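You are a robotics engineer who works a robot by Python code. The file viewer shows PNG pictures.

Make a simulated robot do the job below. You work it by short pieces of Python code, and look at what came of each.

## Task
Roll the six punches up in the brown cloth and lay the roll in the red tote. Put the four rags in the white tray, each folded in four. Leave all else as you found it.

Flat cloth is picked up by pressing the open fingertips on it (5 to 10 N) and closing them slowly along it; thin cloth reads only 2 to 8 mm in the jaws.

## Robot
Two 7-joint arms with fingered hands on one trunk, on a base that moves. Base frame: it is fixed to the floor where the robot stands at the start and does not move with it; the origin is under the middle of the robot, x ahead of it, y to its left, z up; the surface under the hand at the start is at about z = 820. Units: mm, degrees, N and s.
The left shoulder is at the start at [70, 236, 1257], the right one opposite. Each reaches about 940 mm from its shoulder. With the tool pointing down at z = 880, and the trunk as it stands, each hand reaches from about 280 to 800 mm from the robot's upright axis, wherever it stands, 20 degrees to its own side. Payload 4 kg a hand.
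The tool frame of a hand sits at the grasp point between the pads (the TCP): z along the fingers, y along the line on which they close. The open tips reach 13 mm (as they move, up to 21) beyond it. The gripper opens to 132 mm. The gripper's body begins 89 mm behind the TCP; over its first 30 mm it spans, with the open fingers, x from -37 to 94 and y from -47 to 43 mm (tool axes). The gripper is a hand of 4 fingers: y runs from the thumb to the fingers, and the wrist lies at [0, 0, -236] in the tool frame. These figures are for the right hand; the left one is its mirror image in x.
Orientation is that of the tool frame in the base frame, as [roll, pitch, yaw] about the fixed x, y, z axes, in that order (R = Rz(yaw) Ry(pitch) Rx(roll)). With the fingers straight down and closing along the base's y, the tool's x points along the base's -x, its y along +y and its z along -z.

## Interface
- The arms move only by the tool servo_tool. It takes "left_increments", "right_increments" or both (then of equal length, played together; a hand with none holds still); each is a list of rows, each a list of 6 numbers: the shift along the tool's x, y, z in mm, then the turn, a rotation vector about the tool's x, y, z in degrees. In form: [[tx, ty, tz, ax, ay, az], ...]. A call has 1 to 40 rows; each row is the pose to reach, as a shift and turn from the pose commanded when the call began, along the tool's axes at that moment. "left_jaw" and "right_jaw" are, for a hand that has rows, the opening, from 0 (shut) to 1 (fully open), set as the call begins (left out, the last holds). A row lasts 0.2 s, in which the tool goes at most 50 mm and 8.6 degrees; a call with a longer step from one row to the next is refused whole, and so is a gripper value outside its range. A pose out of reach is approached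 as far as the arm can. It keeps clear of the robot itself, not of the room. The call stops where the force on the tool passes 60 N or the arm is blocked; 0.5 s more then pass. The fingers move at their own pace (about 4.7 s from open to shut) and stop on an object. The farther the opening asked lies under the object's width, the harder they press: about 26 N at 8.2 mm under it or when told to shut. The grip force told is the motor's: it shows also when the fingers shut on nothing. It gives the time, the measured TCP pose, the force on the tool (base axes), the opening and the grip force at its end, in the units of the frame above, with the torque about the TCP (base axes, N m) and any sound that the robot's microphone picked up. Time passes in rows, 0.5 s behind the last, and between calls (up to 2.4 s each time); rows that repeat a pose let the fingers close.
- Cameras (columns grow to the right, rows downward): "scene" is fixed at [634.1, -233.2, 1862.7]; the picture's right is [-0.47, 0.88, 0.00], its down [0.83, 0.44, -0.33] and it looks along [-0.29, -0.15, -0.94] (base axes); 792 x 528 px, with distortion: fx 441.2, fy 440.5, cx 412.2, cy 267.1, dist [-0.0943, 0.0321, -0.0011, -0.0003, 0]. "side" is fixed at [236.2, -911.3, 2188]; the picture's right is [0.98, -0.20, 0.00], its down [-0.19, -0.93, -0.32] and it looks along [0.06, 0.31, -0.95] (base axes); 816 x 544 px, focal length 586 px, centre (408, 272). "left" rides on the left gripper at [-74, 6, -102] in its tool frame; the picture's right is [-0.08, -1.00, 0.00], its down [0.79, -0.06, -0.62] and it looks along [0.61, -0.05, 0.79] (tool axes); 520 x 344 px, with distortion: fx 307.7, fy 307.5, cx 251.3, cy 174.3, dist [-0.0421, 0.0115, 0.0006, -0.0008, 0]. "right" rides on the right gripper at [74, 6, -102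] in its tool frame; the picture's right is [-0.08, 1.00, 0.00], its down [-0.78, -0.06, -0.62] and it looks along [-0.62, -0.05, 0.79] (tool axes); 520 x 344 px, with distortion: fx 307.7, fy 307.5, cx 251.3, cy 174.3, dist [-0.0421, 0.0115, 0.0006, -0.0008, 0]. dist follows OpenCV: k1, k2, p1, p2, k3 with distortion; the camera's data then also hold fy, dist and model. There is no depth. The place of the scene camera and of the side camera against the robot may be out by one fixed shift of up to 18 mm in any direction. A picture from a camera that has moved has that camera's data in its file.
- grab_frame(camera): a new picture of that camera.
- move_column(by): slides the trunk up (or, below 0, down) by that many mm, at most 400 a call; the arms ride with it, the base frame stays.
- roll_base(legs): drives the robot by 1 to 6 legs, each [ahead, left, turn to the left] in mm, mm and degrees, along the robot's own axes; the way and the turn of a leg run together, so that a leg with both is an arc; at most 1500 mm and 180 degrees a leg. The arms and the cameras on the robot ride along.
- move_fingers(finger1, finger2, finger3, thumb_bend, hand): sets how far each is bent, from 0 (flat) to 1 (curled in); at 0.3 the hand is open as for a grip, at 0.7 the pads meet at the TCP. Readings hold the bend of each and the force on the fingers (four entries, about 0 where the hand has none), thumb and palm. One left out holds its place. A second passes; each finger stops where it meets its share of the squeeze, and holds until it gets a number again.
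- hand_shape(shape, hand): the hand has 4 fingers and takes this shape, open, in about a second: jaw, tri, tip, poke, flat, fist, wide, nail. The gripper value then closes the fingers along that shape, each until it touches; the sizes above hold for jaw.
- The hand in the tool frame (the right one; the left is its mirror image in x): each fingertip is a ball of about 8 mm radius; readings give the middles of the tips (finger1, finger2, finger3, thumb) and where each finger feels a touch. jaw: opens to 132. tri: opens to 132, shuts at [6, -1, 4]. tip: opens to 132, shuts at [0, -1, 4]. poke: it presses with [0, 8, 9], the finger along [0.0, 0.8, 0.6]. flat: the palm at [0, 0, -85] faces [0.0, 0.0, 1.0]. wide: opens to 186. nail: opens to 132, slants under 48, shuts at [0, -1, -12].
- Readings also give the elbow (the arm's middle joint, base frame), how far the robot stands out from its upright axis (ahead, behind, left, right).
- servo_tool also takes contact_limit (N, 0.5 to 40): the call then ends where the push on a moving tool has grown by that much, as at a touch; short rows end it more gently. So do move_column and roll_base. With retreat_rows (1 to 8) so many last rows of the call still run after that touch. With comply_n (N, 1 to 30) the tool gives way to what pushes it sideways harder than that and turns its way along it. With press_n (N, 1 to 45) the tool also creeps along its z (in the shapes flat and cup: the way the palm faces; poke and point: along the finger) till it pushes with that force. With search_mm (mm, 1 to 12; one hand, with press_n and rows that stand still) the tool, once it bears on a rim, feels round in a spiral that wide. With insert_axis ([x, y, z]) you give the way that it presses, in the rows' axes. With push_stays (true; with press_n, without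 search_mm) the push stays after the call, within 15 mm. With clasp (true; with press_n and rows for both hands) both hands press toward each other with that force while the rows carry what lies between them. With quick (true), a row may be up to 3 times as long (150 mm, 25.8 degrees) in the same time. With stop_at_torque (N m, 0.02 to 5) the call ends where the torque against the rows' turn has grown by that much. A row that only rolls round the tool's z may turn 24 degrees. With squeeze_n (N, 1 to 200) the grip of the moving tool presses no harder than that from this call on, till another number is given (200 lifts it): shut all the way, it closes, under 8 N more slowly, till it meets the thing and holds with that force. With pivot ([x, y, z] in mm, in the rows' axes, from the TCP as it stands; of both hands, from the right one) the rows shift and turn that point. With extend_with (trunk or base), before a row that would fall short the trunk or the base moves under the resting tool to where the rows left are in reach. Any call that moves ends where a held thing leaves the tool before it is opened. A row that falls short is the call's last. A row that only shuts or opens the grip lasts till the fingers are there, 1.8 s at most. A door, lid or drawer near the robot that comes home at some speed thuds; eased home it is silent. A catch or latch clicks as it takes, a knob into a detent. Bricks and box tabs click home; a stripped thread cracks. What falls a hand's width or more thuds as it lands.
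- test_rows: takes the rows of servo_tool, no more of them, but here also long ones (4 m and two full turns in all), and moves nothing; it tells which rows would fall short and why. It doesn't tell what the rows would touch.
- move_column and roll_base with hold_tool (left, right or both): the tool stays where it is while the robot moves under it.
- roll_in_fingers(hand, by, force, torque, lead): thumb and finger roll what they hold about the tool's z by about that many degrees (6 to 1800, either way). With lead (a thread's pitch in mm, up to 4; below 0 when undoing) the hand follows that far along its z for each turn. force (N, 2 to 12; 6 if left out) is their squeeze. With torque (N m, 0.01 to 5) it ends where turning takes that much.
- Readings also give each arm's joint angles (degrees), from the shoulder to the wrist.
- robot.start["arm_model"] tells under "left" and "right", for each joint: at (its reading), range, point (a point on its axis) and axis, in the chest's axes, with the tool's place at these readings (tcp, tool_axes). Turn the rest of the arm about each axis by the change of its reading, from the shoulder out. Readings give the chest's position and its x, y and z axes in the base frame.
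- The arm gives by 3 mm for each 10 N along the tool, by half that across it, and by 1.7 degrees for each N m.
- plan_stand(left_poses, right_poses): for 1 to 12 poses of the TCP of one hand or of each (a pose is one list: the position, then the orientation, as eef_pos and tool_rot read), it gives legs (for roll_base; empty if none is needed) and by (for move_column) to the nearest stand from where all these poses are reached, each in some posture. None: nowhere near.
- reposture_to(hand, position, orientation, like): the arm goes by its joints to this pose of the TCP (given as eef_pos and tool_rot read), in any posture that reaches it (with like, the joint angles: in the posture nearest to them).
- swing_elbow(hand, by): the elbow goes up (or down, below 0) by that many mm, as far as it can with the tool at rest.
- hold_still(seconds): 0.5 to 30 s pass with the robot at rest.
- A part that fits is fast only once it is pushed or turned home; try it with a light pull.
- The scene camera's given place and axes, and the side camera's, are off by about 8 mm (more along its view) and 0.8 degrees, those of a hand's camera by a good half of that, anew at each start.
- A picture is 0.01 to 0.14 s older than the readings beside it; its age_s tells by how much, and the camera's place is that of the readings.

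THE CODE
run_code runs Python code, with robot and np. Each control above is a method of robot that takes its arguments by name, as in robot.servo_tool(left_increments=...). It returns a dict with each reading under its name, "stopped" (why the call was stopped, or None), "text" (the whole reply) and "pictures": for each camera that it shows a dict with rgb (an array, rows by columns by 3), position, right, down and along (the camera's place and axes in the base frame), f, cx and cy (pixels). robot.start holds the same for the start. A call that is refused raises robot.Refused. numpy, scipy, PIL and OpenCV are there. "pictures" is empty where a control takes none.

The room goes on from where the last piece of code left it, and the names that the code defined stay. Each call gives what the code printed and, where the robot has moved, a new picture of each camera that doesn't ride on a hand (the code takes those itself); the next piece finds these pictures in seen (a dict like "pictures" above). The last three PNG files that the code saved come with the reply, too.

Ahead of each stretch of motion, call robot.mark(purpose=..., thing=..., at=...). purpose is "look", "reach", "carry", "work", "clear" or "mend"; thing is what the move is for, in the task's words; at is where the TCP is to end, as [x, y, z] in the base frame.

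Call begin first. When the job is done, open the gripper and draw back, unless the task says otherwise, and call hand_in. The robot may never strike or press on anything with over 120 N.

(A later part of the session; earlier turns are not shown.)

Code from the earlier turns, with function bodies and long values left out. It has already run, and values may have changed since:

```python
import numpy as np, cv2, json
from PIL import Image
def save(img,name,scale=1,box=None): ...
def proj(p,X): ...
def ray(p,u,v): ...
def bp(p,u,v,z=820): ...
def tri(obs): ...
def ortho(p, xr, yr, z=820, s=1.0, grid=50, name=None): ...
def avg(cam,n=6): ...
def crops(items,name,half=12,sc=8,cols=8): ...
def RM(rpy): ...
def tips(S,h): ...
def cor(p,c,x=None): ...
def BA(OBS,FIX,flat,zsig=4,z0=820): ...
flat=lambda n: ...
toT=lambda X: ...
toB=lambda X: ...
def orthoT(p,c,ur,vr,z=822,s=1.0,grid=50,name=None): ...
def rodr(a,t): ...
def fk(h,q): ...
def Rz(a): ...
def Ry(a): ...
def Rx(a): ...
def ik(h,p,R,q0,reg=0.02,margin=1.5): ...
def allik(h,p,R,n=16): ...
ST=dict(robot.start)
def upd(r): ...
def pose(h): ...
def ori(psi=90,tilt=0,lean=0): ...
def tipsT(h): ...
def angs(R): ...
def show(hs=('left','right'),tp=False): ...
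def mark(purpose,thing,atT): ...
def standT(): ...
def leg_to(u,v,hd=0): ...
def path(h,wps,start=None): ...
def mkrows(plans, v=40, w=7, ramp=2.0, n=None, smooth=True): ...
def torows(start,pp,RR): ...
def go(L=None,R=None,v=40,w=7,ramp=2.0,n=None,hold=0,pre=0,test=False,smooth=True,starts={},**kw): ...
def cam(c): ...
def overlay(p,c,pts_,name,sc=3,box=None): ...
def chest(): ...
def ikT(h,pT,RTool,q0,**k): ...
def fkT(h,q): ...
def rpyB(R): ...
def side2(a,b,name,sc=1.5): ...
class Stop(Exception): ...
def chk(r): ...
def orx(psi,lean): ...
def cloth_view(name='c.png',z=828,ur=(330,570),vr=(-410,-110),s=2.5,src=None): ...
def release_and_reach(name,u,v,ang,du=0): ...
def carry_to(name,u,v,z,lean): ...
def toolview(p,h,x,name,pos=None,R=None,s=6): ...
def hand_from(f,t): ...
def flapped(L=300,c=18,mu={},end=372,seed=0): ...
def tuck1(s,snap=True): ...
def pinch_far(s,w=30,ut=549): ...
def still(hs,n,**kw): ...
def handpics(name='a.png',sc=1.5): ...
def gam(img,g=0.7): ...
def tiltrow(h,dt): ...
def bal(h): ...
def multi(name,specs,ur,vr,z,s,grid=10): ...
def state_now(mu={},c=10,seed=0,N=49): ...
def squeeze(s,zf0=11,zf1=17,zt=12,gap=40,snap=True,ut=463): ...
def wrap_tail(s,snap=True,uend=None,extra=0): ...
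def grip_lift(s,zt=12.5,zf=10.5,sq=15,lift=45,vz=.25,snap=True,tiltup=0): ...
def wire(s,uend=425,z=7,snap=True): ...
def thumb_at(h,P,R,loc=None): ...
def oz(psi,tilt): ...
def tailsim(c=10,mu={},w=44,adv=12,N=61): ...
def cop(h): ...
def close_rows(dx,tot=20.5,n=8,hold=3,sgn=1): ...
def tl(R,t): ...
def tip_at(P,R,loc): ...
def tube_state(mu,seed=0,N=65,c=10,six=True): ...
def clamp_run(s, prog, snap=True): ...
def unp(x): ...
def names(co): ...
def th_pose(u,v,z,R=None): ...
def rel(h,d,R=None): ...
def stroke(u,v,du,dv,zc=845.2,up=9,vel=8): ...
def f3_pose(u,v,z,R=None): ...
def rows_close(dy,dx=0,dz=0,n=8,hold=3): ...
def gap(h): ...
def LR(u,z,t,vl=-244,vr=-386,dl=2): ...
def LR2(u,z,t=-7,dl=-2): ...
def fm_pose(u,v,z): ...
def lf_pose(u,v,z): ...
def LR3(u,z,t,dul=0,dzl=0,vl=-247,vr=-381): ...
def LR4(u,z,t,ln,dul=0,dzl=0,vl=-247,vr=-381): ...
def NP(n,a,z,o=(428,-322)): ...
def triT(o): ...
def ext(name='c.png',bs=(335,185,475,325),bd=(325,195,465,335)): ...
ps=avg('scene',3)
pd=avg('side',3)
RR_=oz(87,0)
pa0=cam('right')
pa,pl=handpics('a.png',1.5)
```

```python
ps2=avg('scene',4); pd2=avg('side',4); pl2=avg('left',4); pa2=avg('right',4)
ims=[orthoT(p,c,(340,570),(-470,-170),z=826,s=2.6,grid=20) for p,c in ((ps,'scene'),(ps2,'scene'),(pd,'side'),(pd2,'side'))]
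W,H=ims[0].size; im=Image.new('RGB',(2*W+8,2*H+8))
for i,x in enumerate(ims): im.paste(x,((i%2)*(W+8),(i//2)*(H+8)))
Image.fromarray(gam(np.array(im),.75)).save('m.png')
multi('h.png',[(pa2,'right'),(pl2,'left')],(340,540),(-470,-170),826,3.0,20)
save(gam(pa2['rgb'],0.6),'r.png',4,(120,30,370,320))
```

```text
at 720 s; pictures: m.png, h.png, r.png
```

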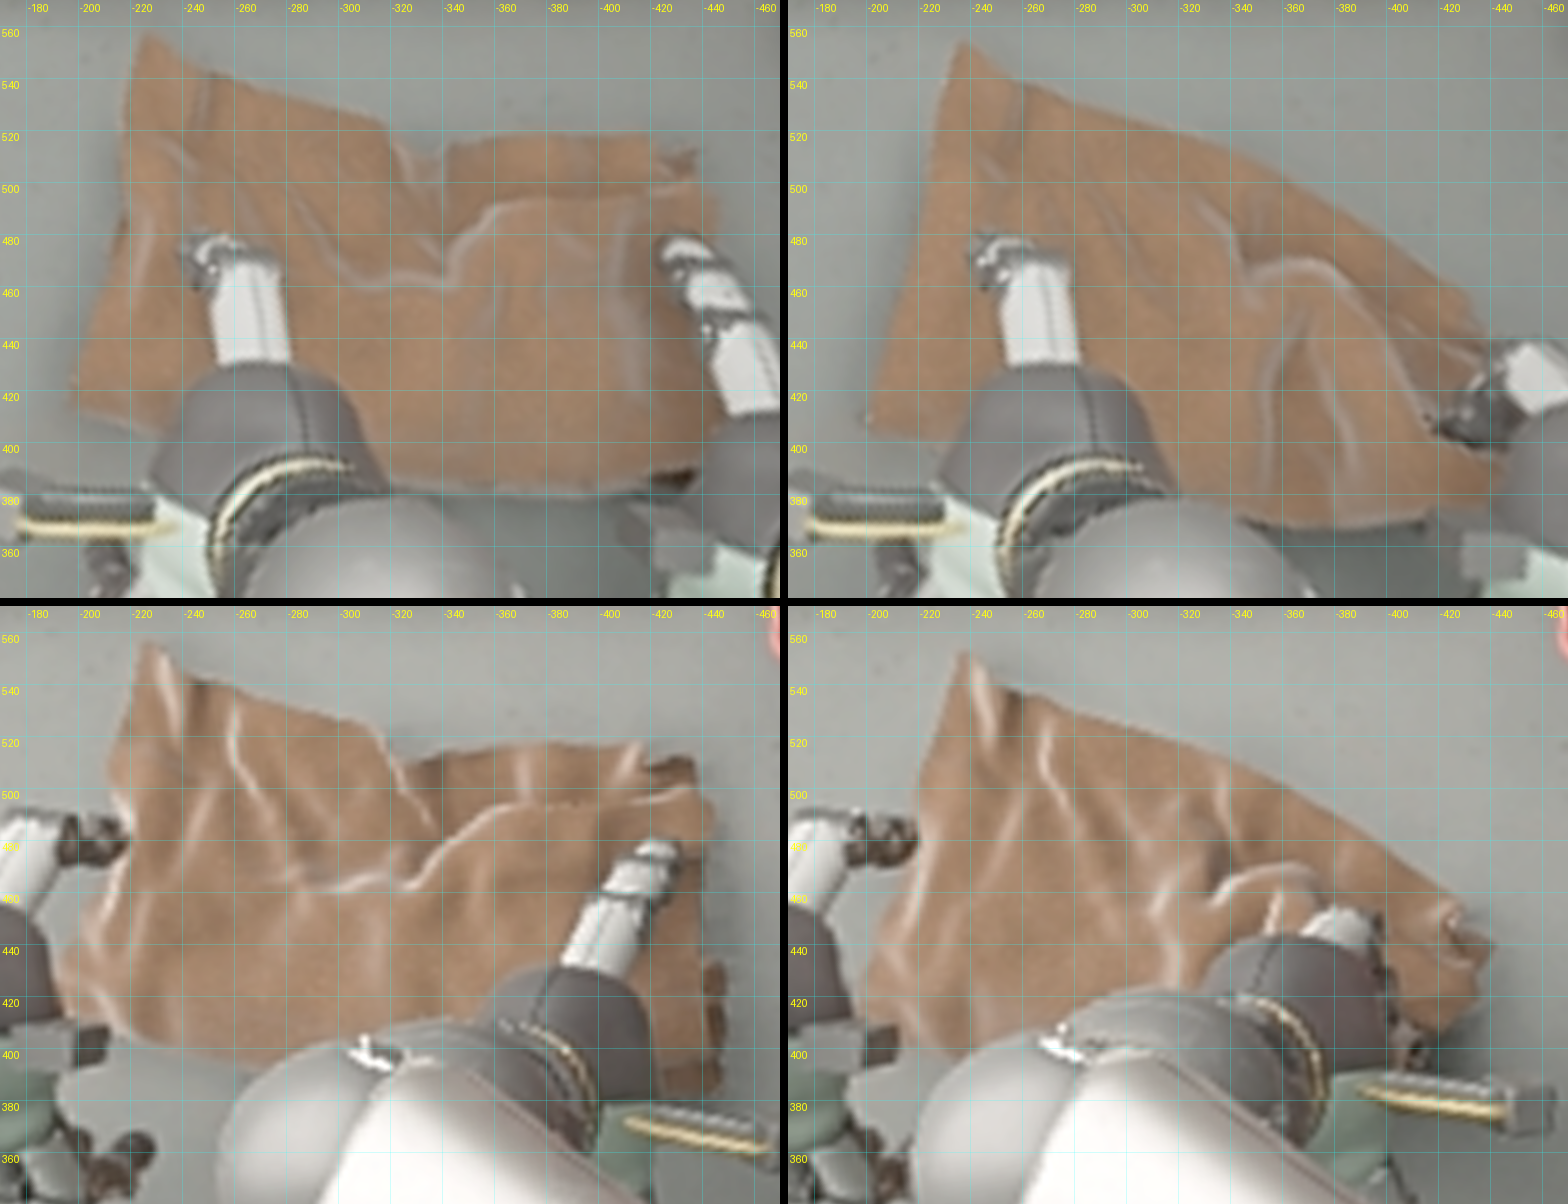

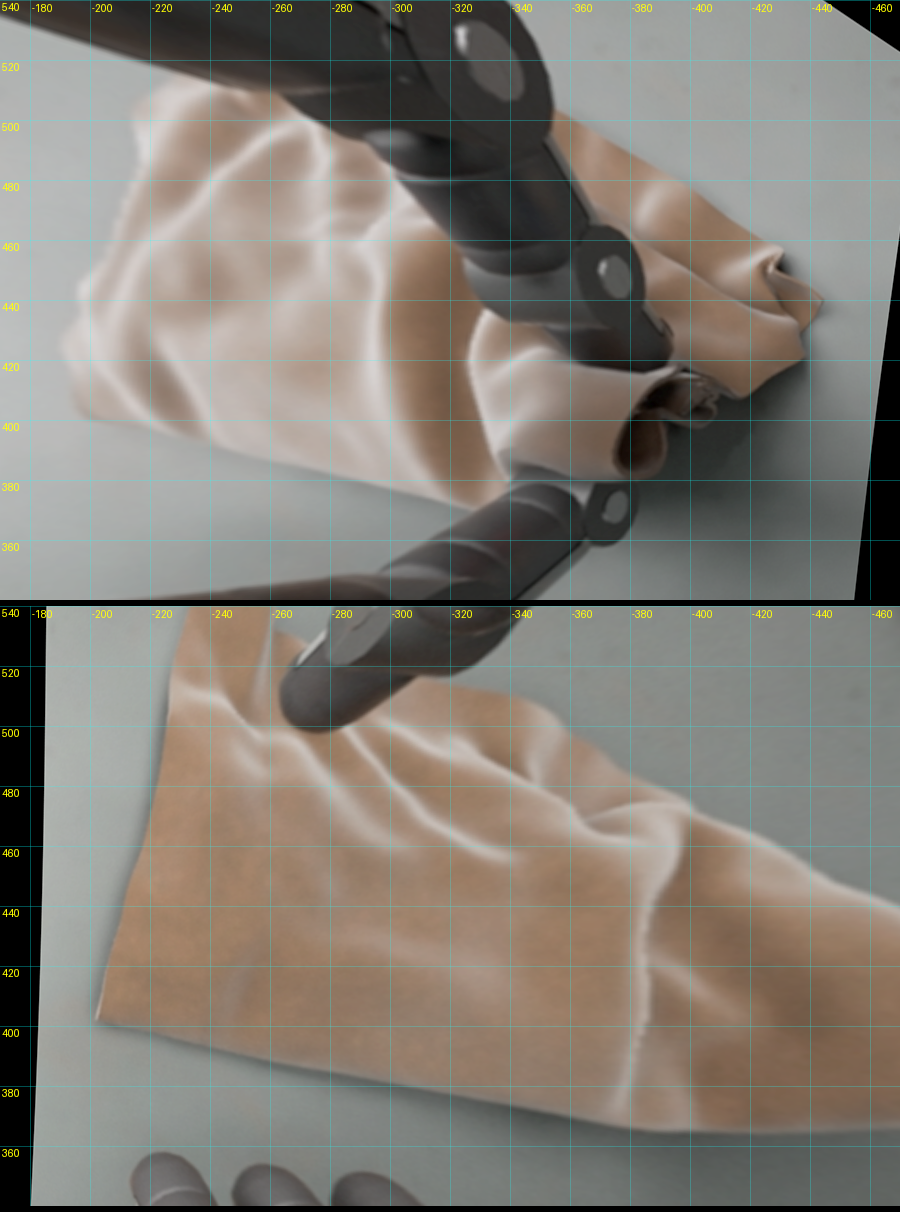

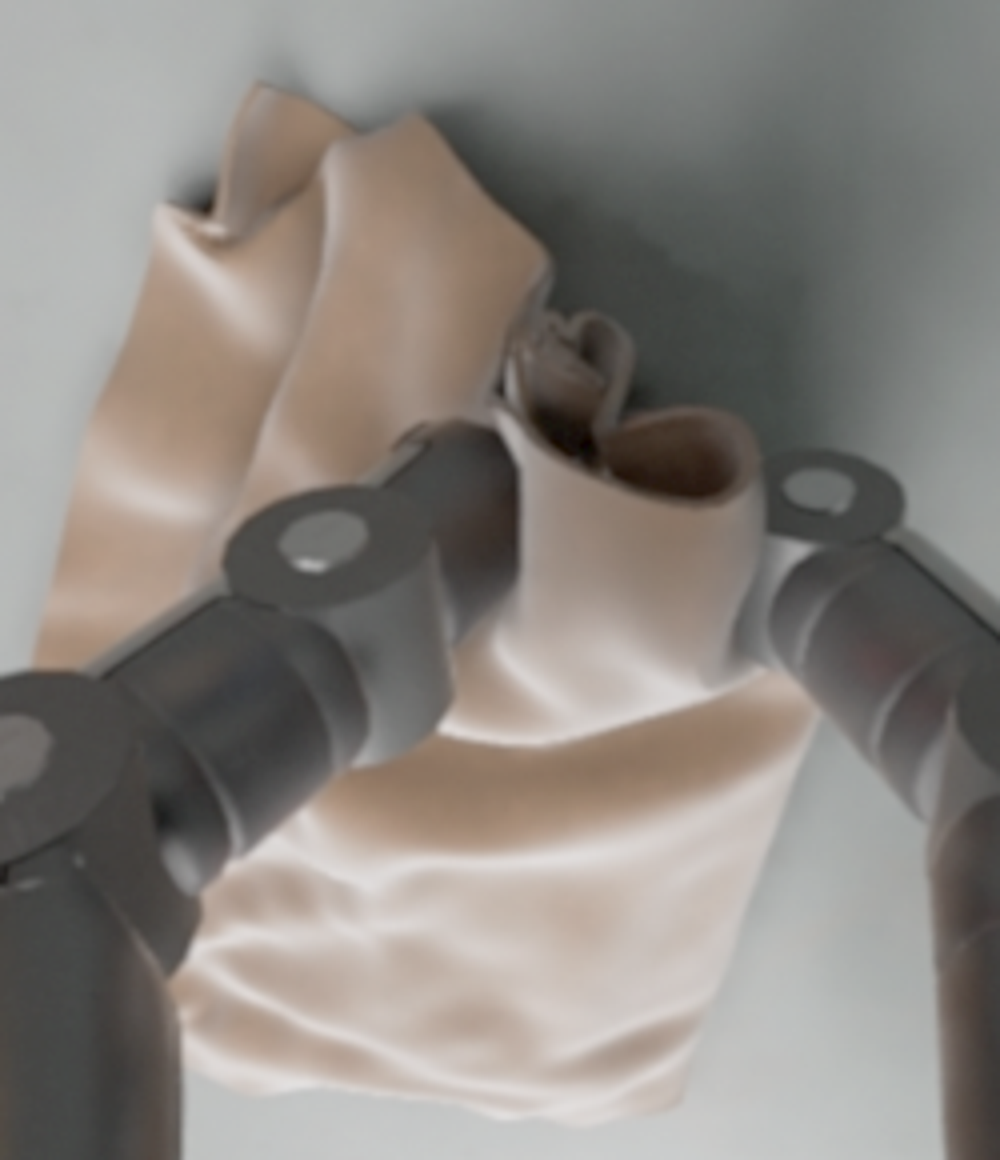

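```python
mark('carry','roll of punches',(409,-407,892))
chk(go(R=[rel('right',(-1,3,14),RR_)],v=5,hold=2))
print(pose('right')[0].round(1),toT(ST['right_mean force']).round(1),gap('right'),ST['right_grip_force'],ST['right_fingertips'][1],ST['right_fingertips'][3])
pa,pl=handpics('a.png',1.5); ext()
save(gam(pa['rgb'],0.6),'r.png',4,(120,30,370,320))
```

```text
[ 409.1 -407.4  891.2] [-0.1  1.5 -1.7] 18.6 19.1 [-0.4, 11.0, 6.2] [0.2, -7.5, 4.2]
at 721 s; pictures: scene, side, a.png, c.png, r.png
```

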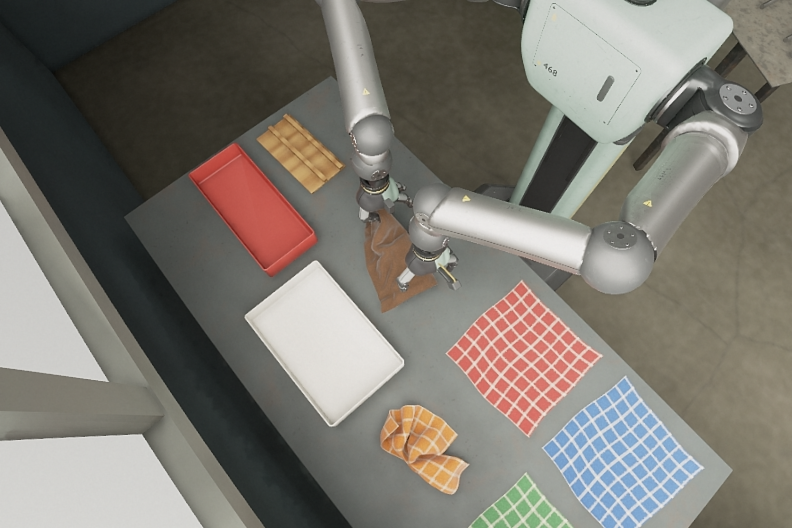

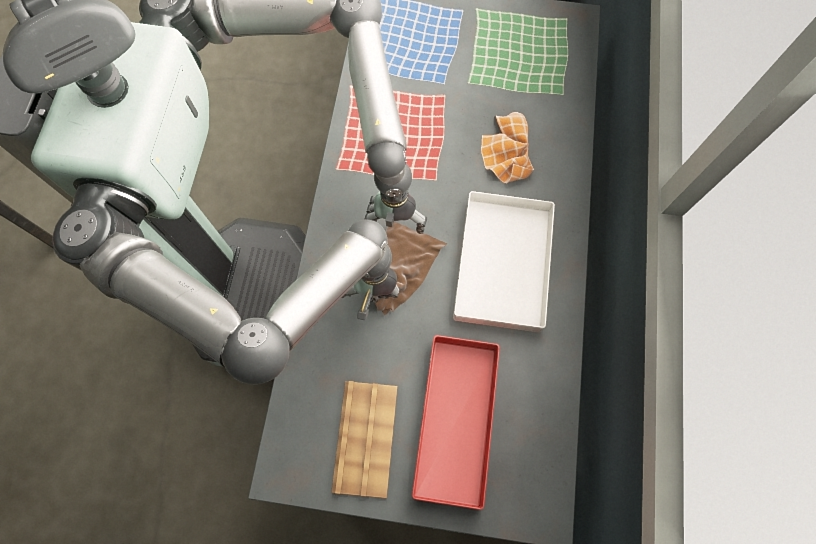

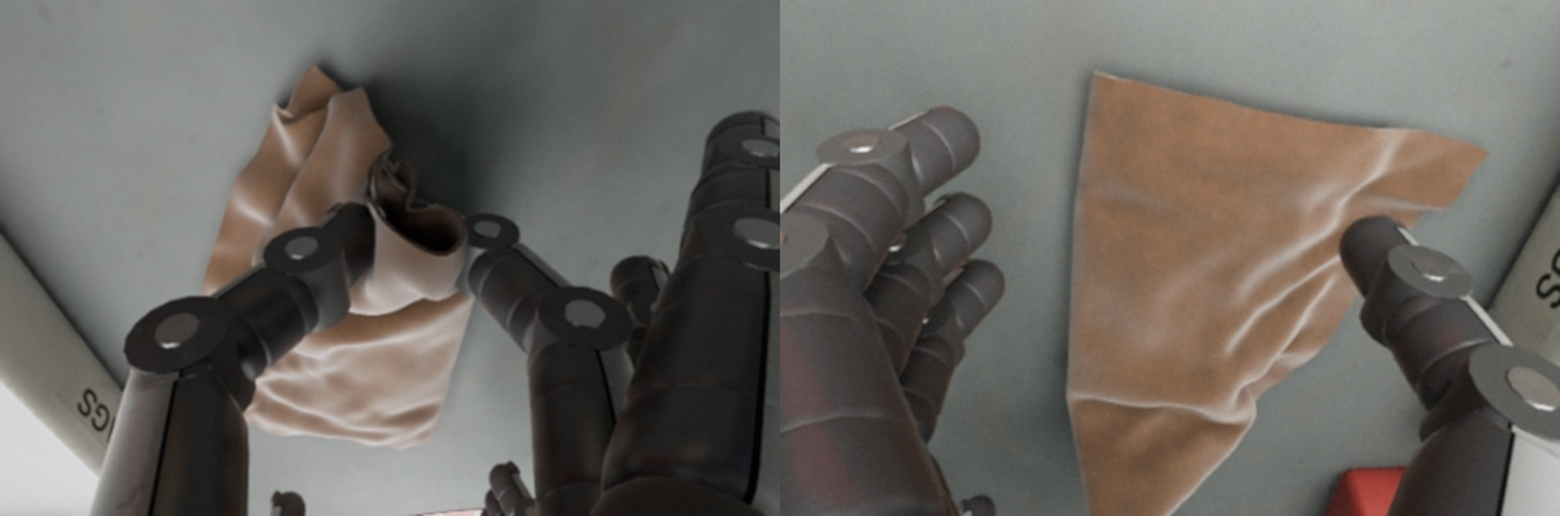

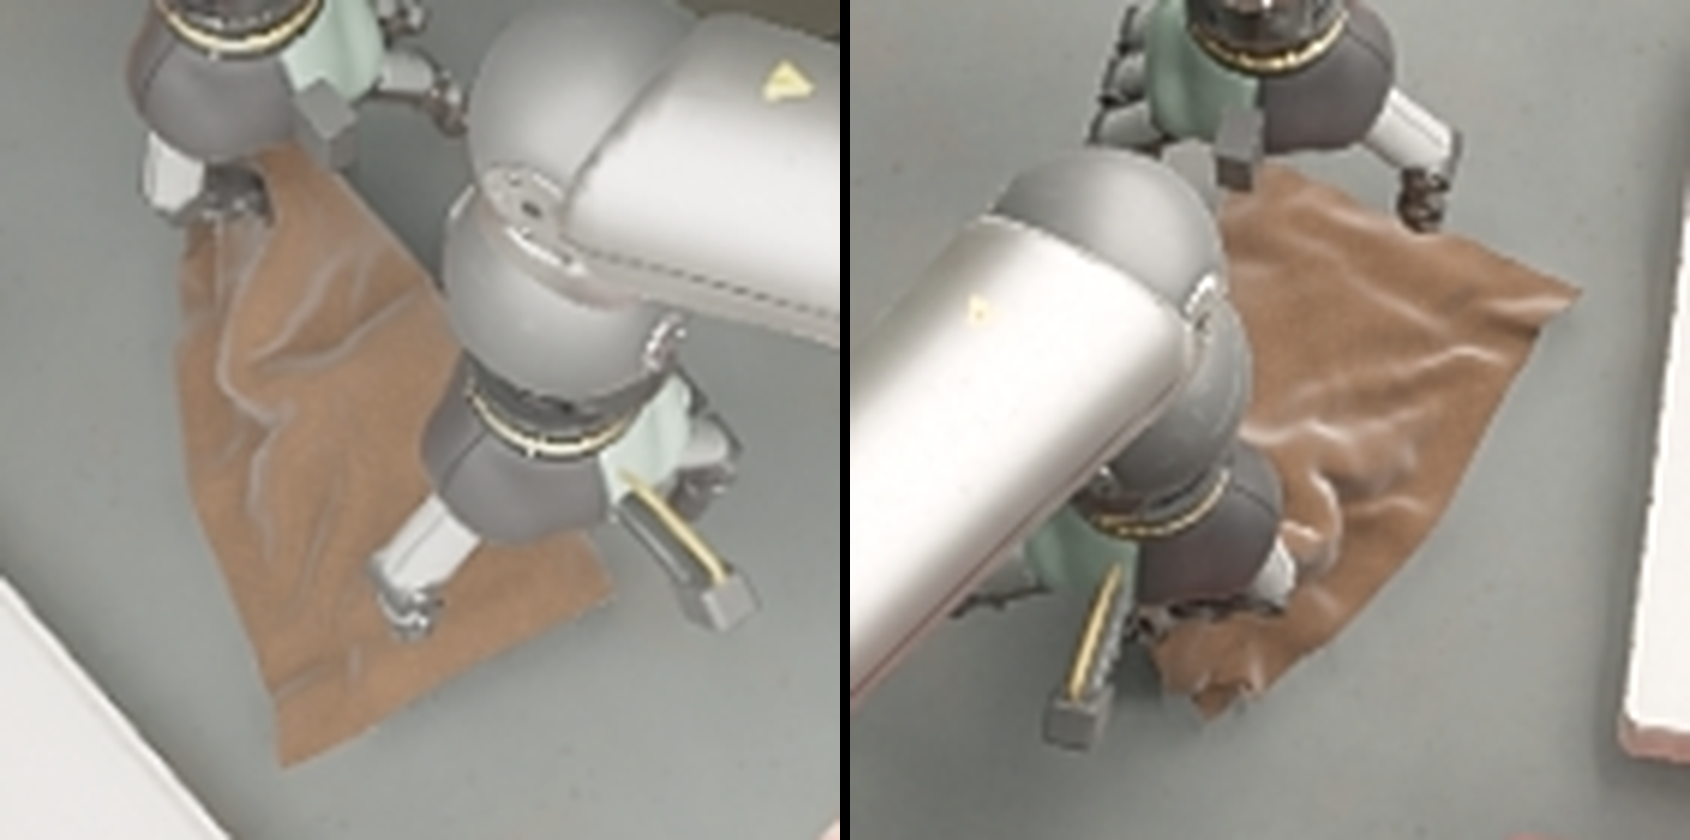

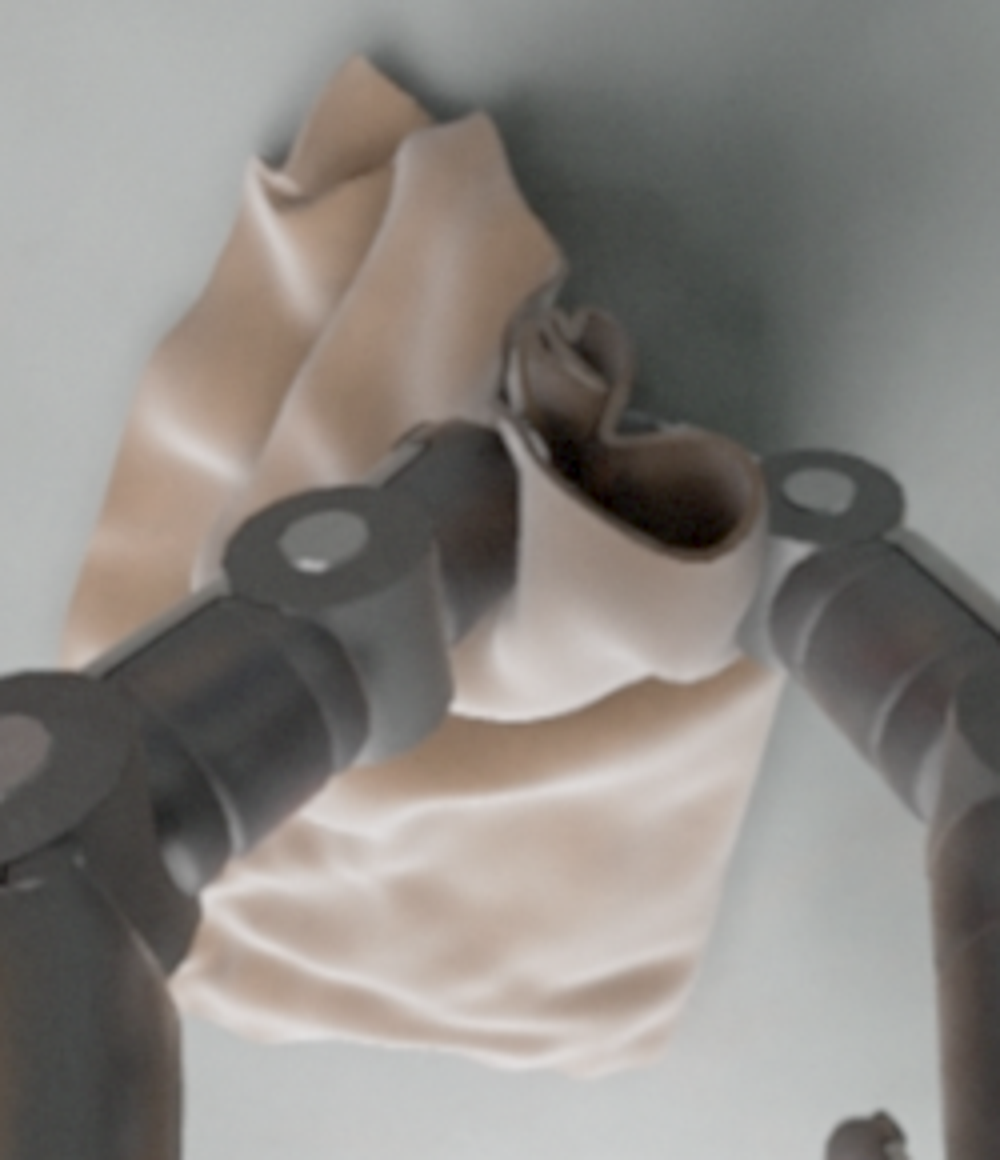

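```python
RL_=oz(84,0)
RR2=Rx(16)@RR_
mark('reach','roll of punches',(416,-303,834))
pR,_=pose('right')
tipR=np.mean([tipsT('right')[1],tipsT('right')[3]],0); loc=np.array([0,1.7,5.2])
P2=tip_at(tipR+np.array([0,0,4]),RR2,loc)
chk(go(R=[((pR+P2)/2,Rx(8)@RR_),(P2,RR2)],L=[((421,-265,888),Rx(-2)@RL_),((417,-298,880),Rx(-3)@RL_)],v=14,w=3))
show(); pa,pl=handpics('a.png',1.5)
multi('h.png',[(pl,'left')],(340,540),(-470,-170),830,3.0,20)
```

```text
left T [ 416.8 -297.9  880.1] psi,tilt,lean [83.7  0.1 -2.9] F [-0.2 -0.1  0.4] w 95.2 g 0.1 ff [0.0, 0.1, 0.0, 0.0, 0.1, 0.0] q [  95.    4. -109.   84.  -69.    7.  -16.]
right T [ 408.9 -409.1  894.8] psi,tilt,lean [86.7  0.  16.3] F [ 0.6  1.4 -2.4] w 0.0 g 18.8 ff [0.0, 0.0, 0.0, 0.0, 0.0, 0.0] q [  96.   44. -110.  106.  -59.    8.  -25.]
t 723.6 stopped None []
at 724 s; pictures: scene, side, a.png, h.png
```

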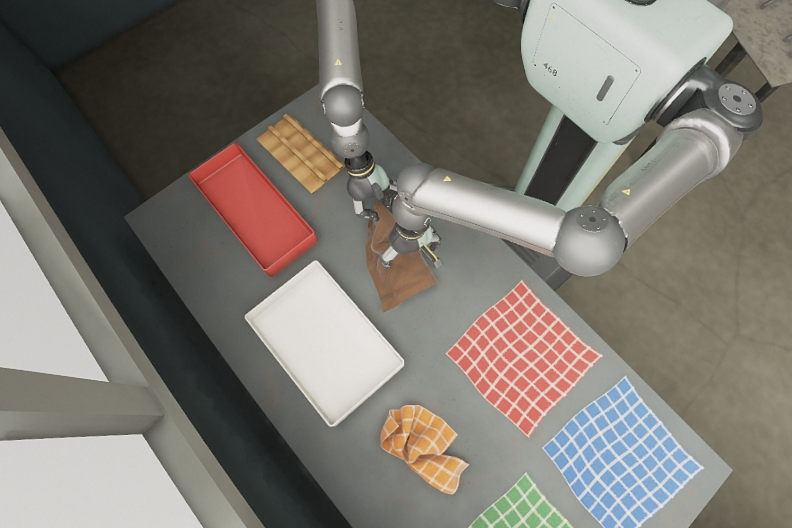

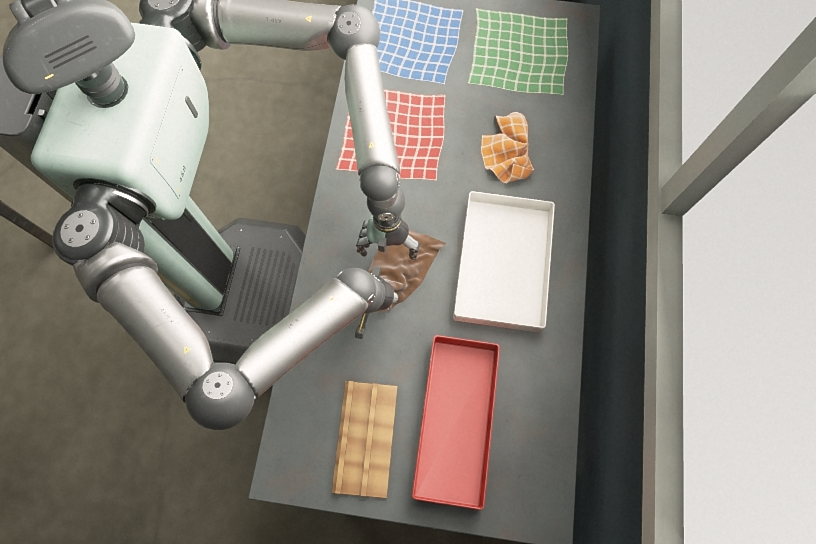

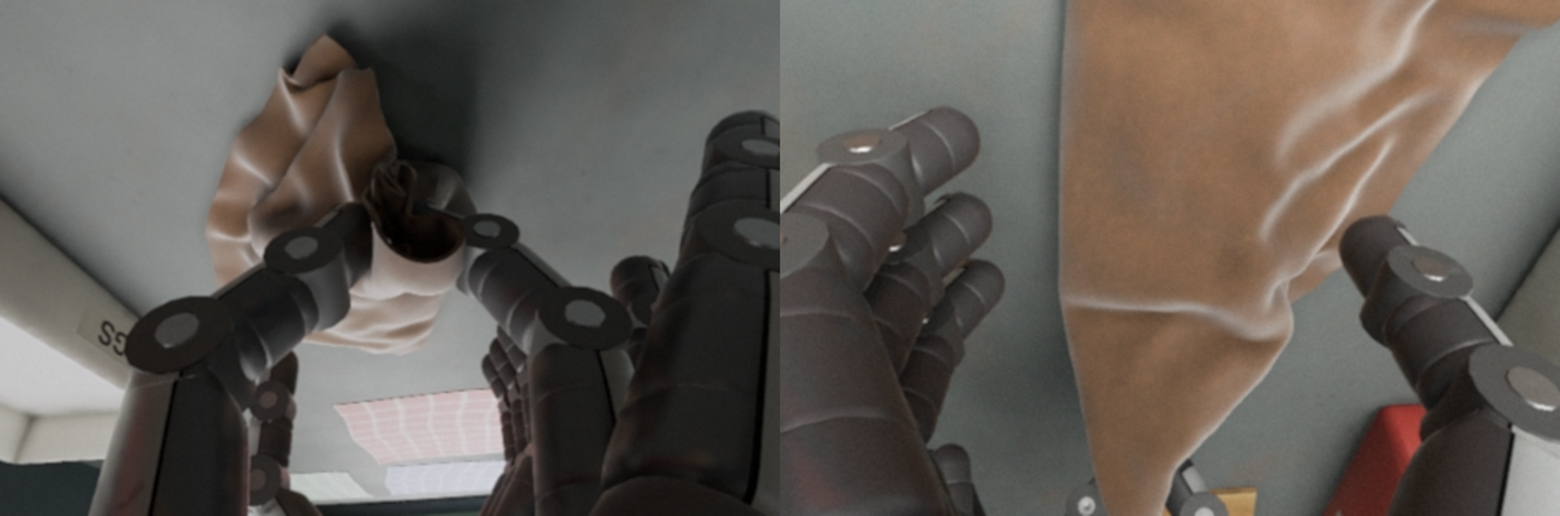

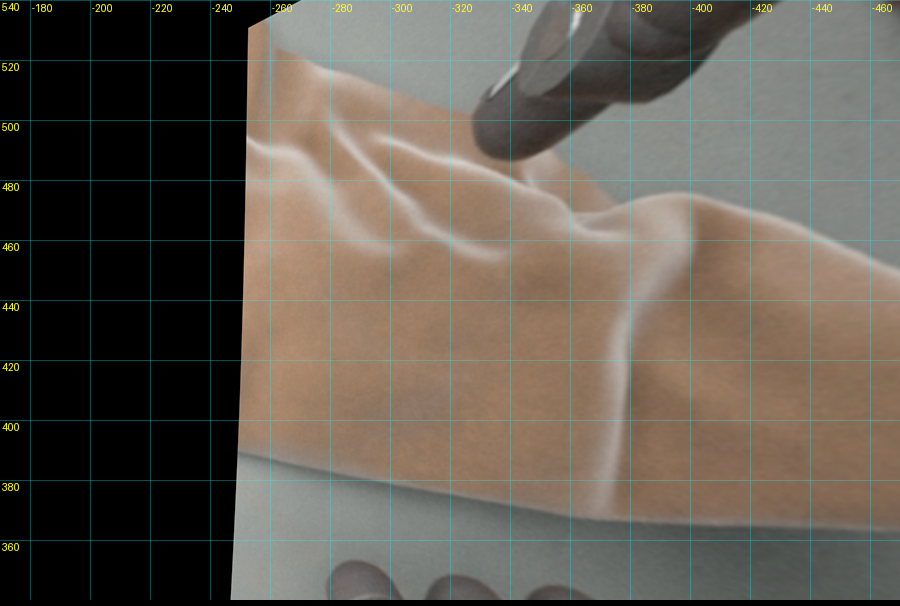

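```python
RL_=oz(82,0)
mark('reach','roll of punches',(413,-304,834))
chk(go(L=[((414,-303,855),Rx(-1)@RL_),((413,-304,834),RL_)],v=10))
show(tp=True)
mark('work','roll of punches',(413,-304,834))
r=upd(robot.servo_tool(left_increments=[[0.]*6]*10,left_jaw=0,squeeze_n=12))
show(tp=True); print(gap('left'),gap('right'))
pa,pl=handpics('a.png',1.5)
```

```text
left T [ 412.7 -303.1  834.6] psi,tilt,lean [82.1  0.  -0. ] F [ 1.3 -0.8  2.1] w 95.5 g 0.0 ff [0.0, 0.0, 0.1, 0.0, 0.0, 0.1] q [  91.   -0. -112.   79.  -68.    5.  -18.]
   tips [[-22.4, 56.3, 4.6], [0.0, 55.9, 4.7], [23.4, 55.7, 4.6], [0.0, -58.7, 3.3]] bend [0.41, 0.41, 0.41, 0.41] T [[360.0, -273.2, 830.0], [357.3, -295.4, 829.9], [354.3, -318.7, 830.0], [470.8, -311.2, 831.3]]
right T [ 408.9 -409.   894.8] psi,tilt,lean [86.7 -0.1 16.3] F [ 0.4  1.3 -2.1] w 0.0 g 19.1 ff [0.0, 0.0, 0.0, 0.1, 0.0, 0.0] q [  96.   43. -110.  106.  -59.    8.  -25.]
   tips [[22.3, 88.7, -0.8], [-0.4, 11.0, 6.2], [-23.5, 77.9, 3.9], [0.2, -7.5, 4.2]] bend [0.15, 0.68, 0.27, 0.7] T [[319.1, -425.7, 890.6], [398.0, -406.2, 889.1], [332.5, -381.1, 898.8], [416.4, -408.4, 890.6]]
t 725.4 stopped None []
left T [ 412.4 -303.8  837.4] psi,tilt,lean [82.1 -0.3 -0. ] F [-1.2  0.3  8.9] w 61.5 g 12.0 ff [0.2, 0.0, 0.1, 0.0, 0.0, 0.0] q [  91.   -0. -112.   79.  -68.    5.  -18.]
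   tips [[-22.8, 31.3, 5.5], [-0.4, 31.8, 5.2], [23.2, 31.9, 5.6], [-0.3, -50.2, 2.5]] bend [0.56, 0.56, 0.56, 0.48] T [[384.5, -276.9, 831.7], [381.0, -299.0, 832.0], [377.6, -322.4, 831.6], [462.2, -310.4, 835.2]]
right T [ 408.6 -409.1  895.2] psi,tilt,lean [86.7 -0.1 16.3] F [ 0.5  0.8 -1.7] w 0.0 g 19.1 ff [0.0, 0.0, 0.1, 0.0, 0.0, 0.0] q [  96.   43. -110.  106.  -59.    8.  -25.]
   tips [[22.3, 88.7, -0.8], [-0.4, 11.0, 6.2], [-23.5, 77.9, 3.9], [0.2, -7.5, 4.2]] bend [0.15, 0.68, 0.27, 0.7] T [[318.8, -425.8, 891.0], [397.7, -406.3, 889.5], [332.2, -381.2, 899.2], [416.1, -408.5, 891.0]]
t 730.9 stopped None []
82.0 18.6
at 731 s; pictures: scene, side, a.png
```

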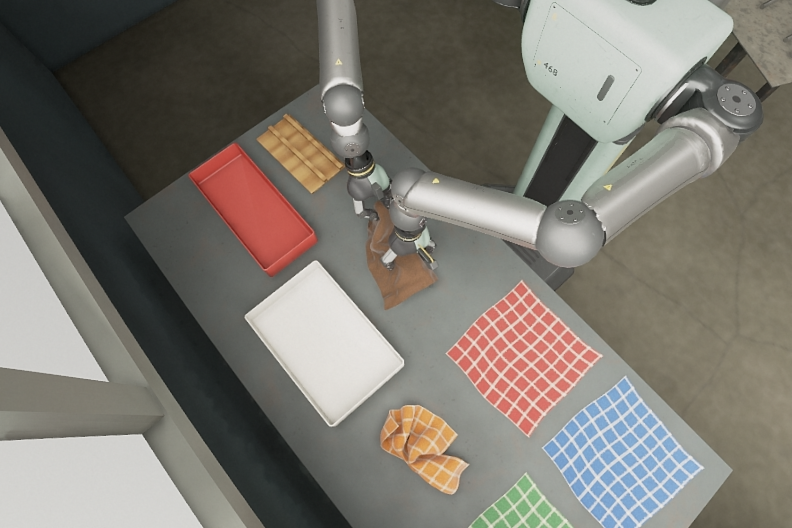

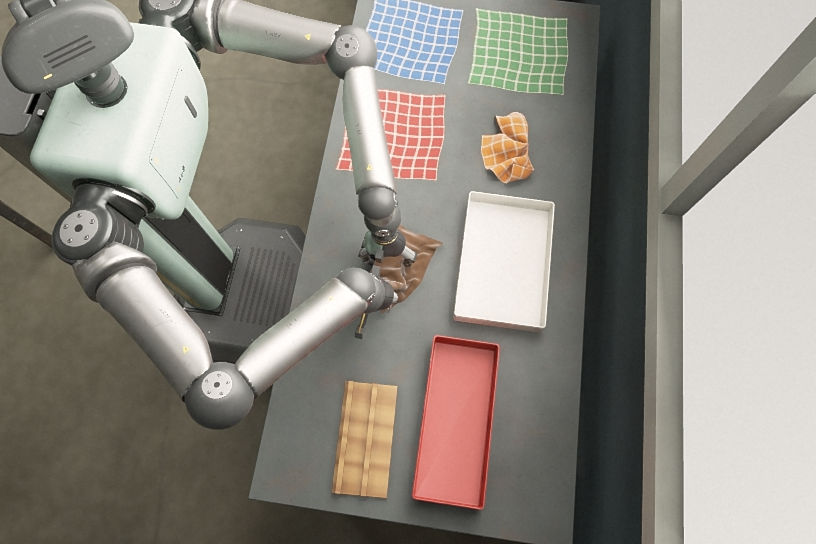

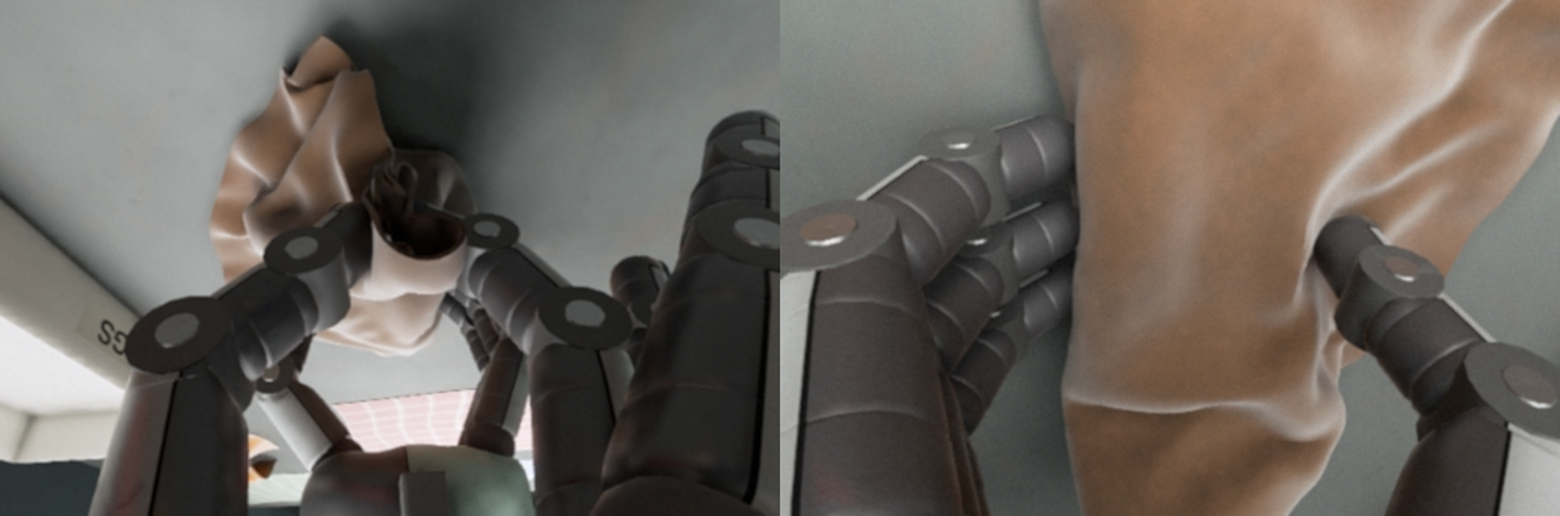

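```python
pa=avg('right',5); pl=avg('left',4)
save(gam(pa['rgb'],0.45),'r.png',4,(120,10,370,260))
pc=cor(pa,'right')
print('cam',toT(pc['position']).round(0))
for px in ((297,101),(270,100),(312,125)):
    print(px,[toT(bp(pc,px[0],px[1],z)).round(0).tolist() for z in (821,830,840,850)])
ext()
```

```text
cam [ 399. -509.  974.]
(297, 101) [[381.0, -372.0, 821.0], [382.0, -380.0, 830.0], [384.0, -389.0, 840.0], [385.0, -398.0, 850.0]]
(270, 100) [[399.0, -376.0, 821.0], [399.0, -384.0, 830.0], [399.0, -392.0, 840.0], [399.0, -401.0, 850.0]]
(312, 125) [[371.0, -349.0, 821.0], [373.0, -358.0, 830.0], [375.0, -369.0, 840.0], [376.0, -379.0, 850.0]]
at 731 s; pictures: r.png, c.png
```

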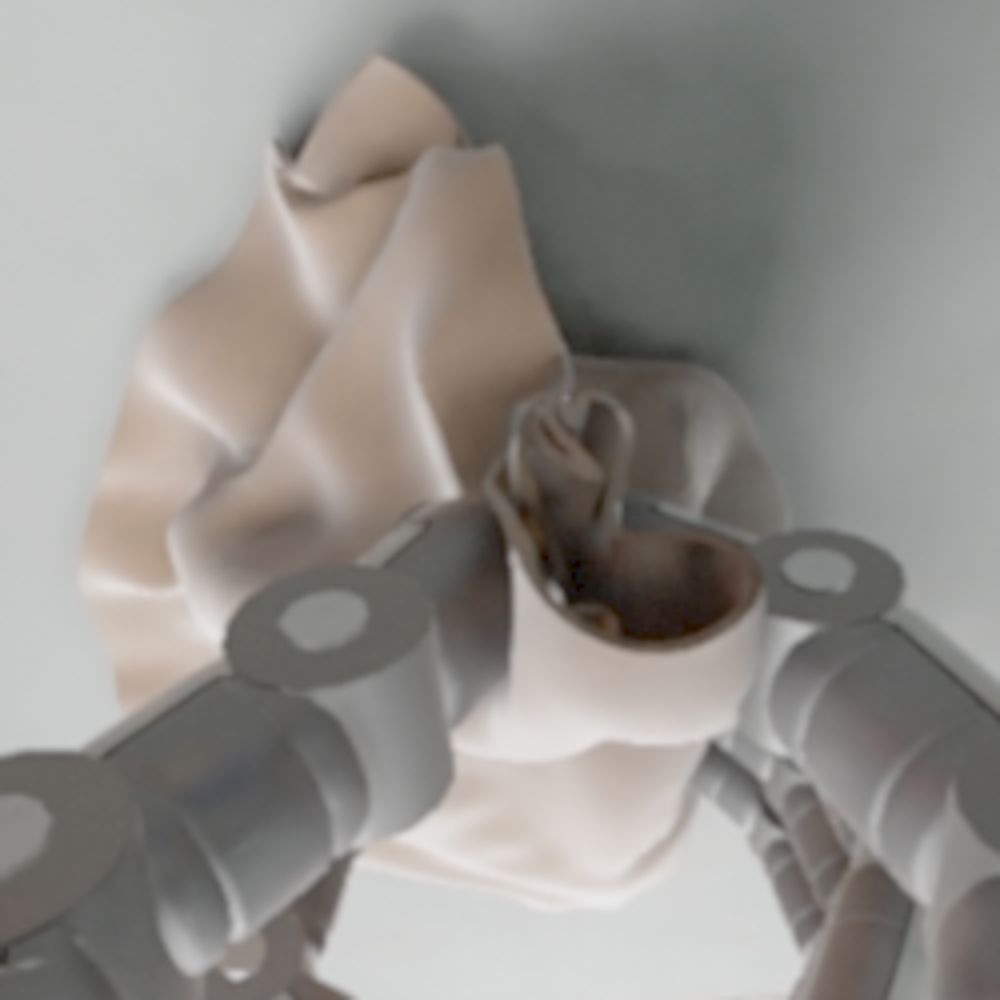

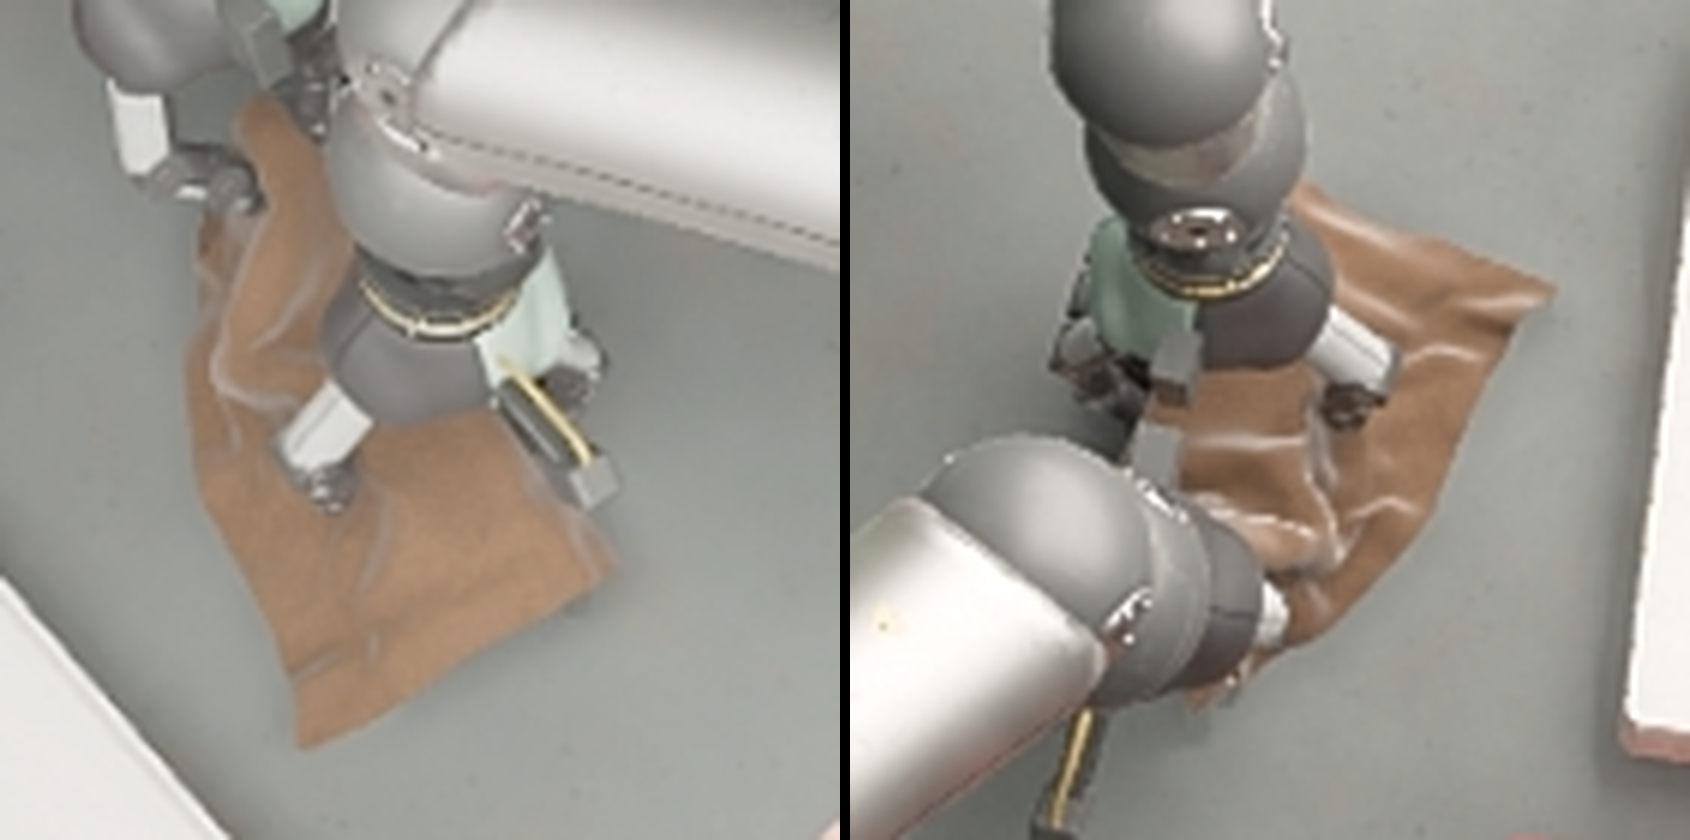

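```python
ps3=avg('scene',8); pd3=avg('side',8)
ims=[orthoT(p,c,(370,560),(-330,-170),z=826,s=4.5,grid=20) for p,c in ((ps3,'scene'),(pd3,'side'))]
W,H=ims[0].size; im=Image.new('RGB',(2*W+8,H))
for i,x in enumerate(ims): im.paste(x,(i*(W+8),0))
Image.fromarray(gam(np.array(im),.75)).save('m.png')
save(gam(pl['rgb'],0.7),'l.png',2.5)
```

```text
at 731 s; pictures: m.png, l.png
```

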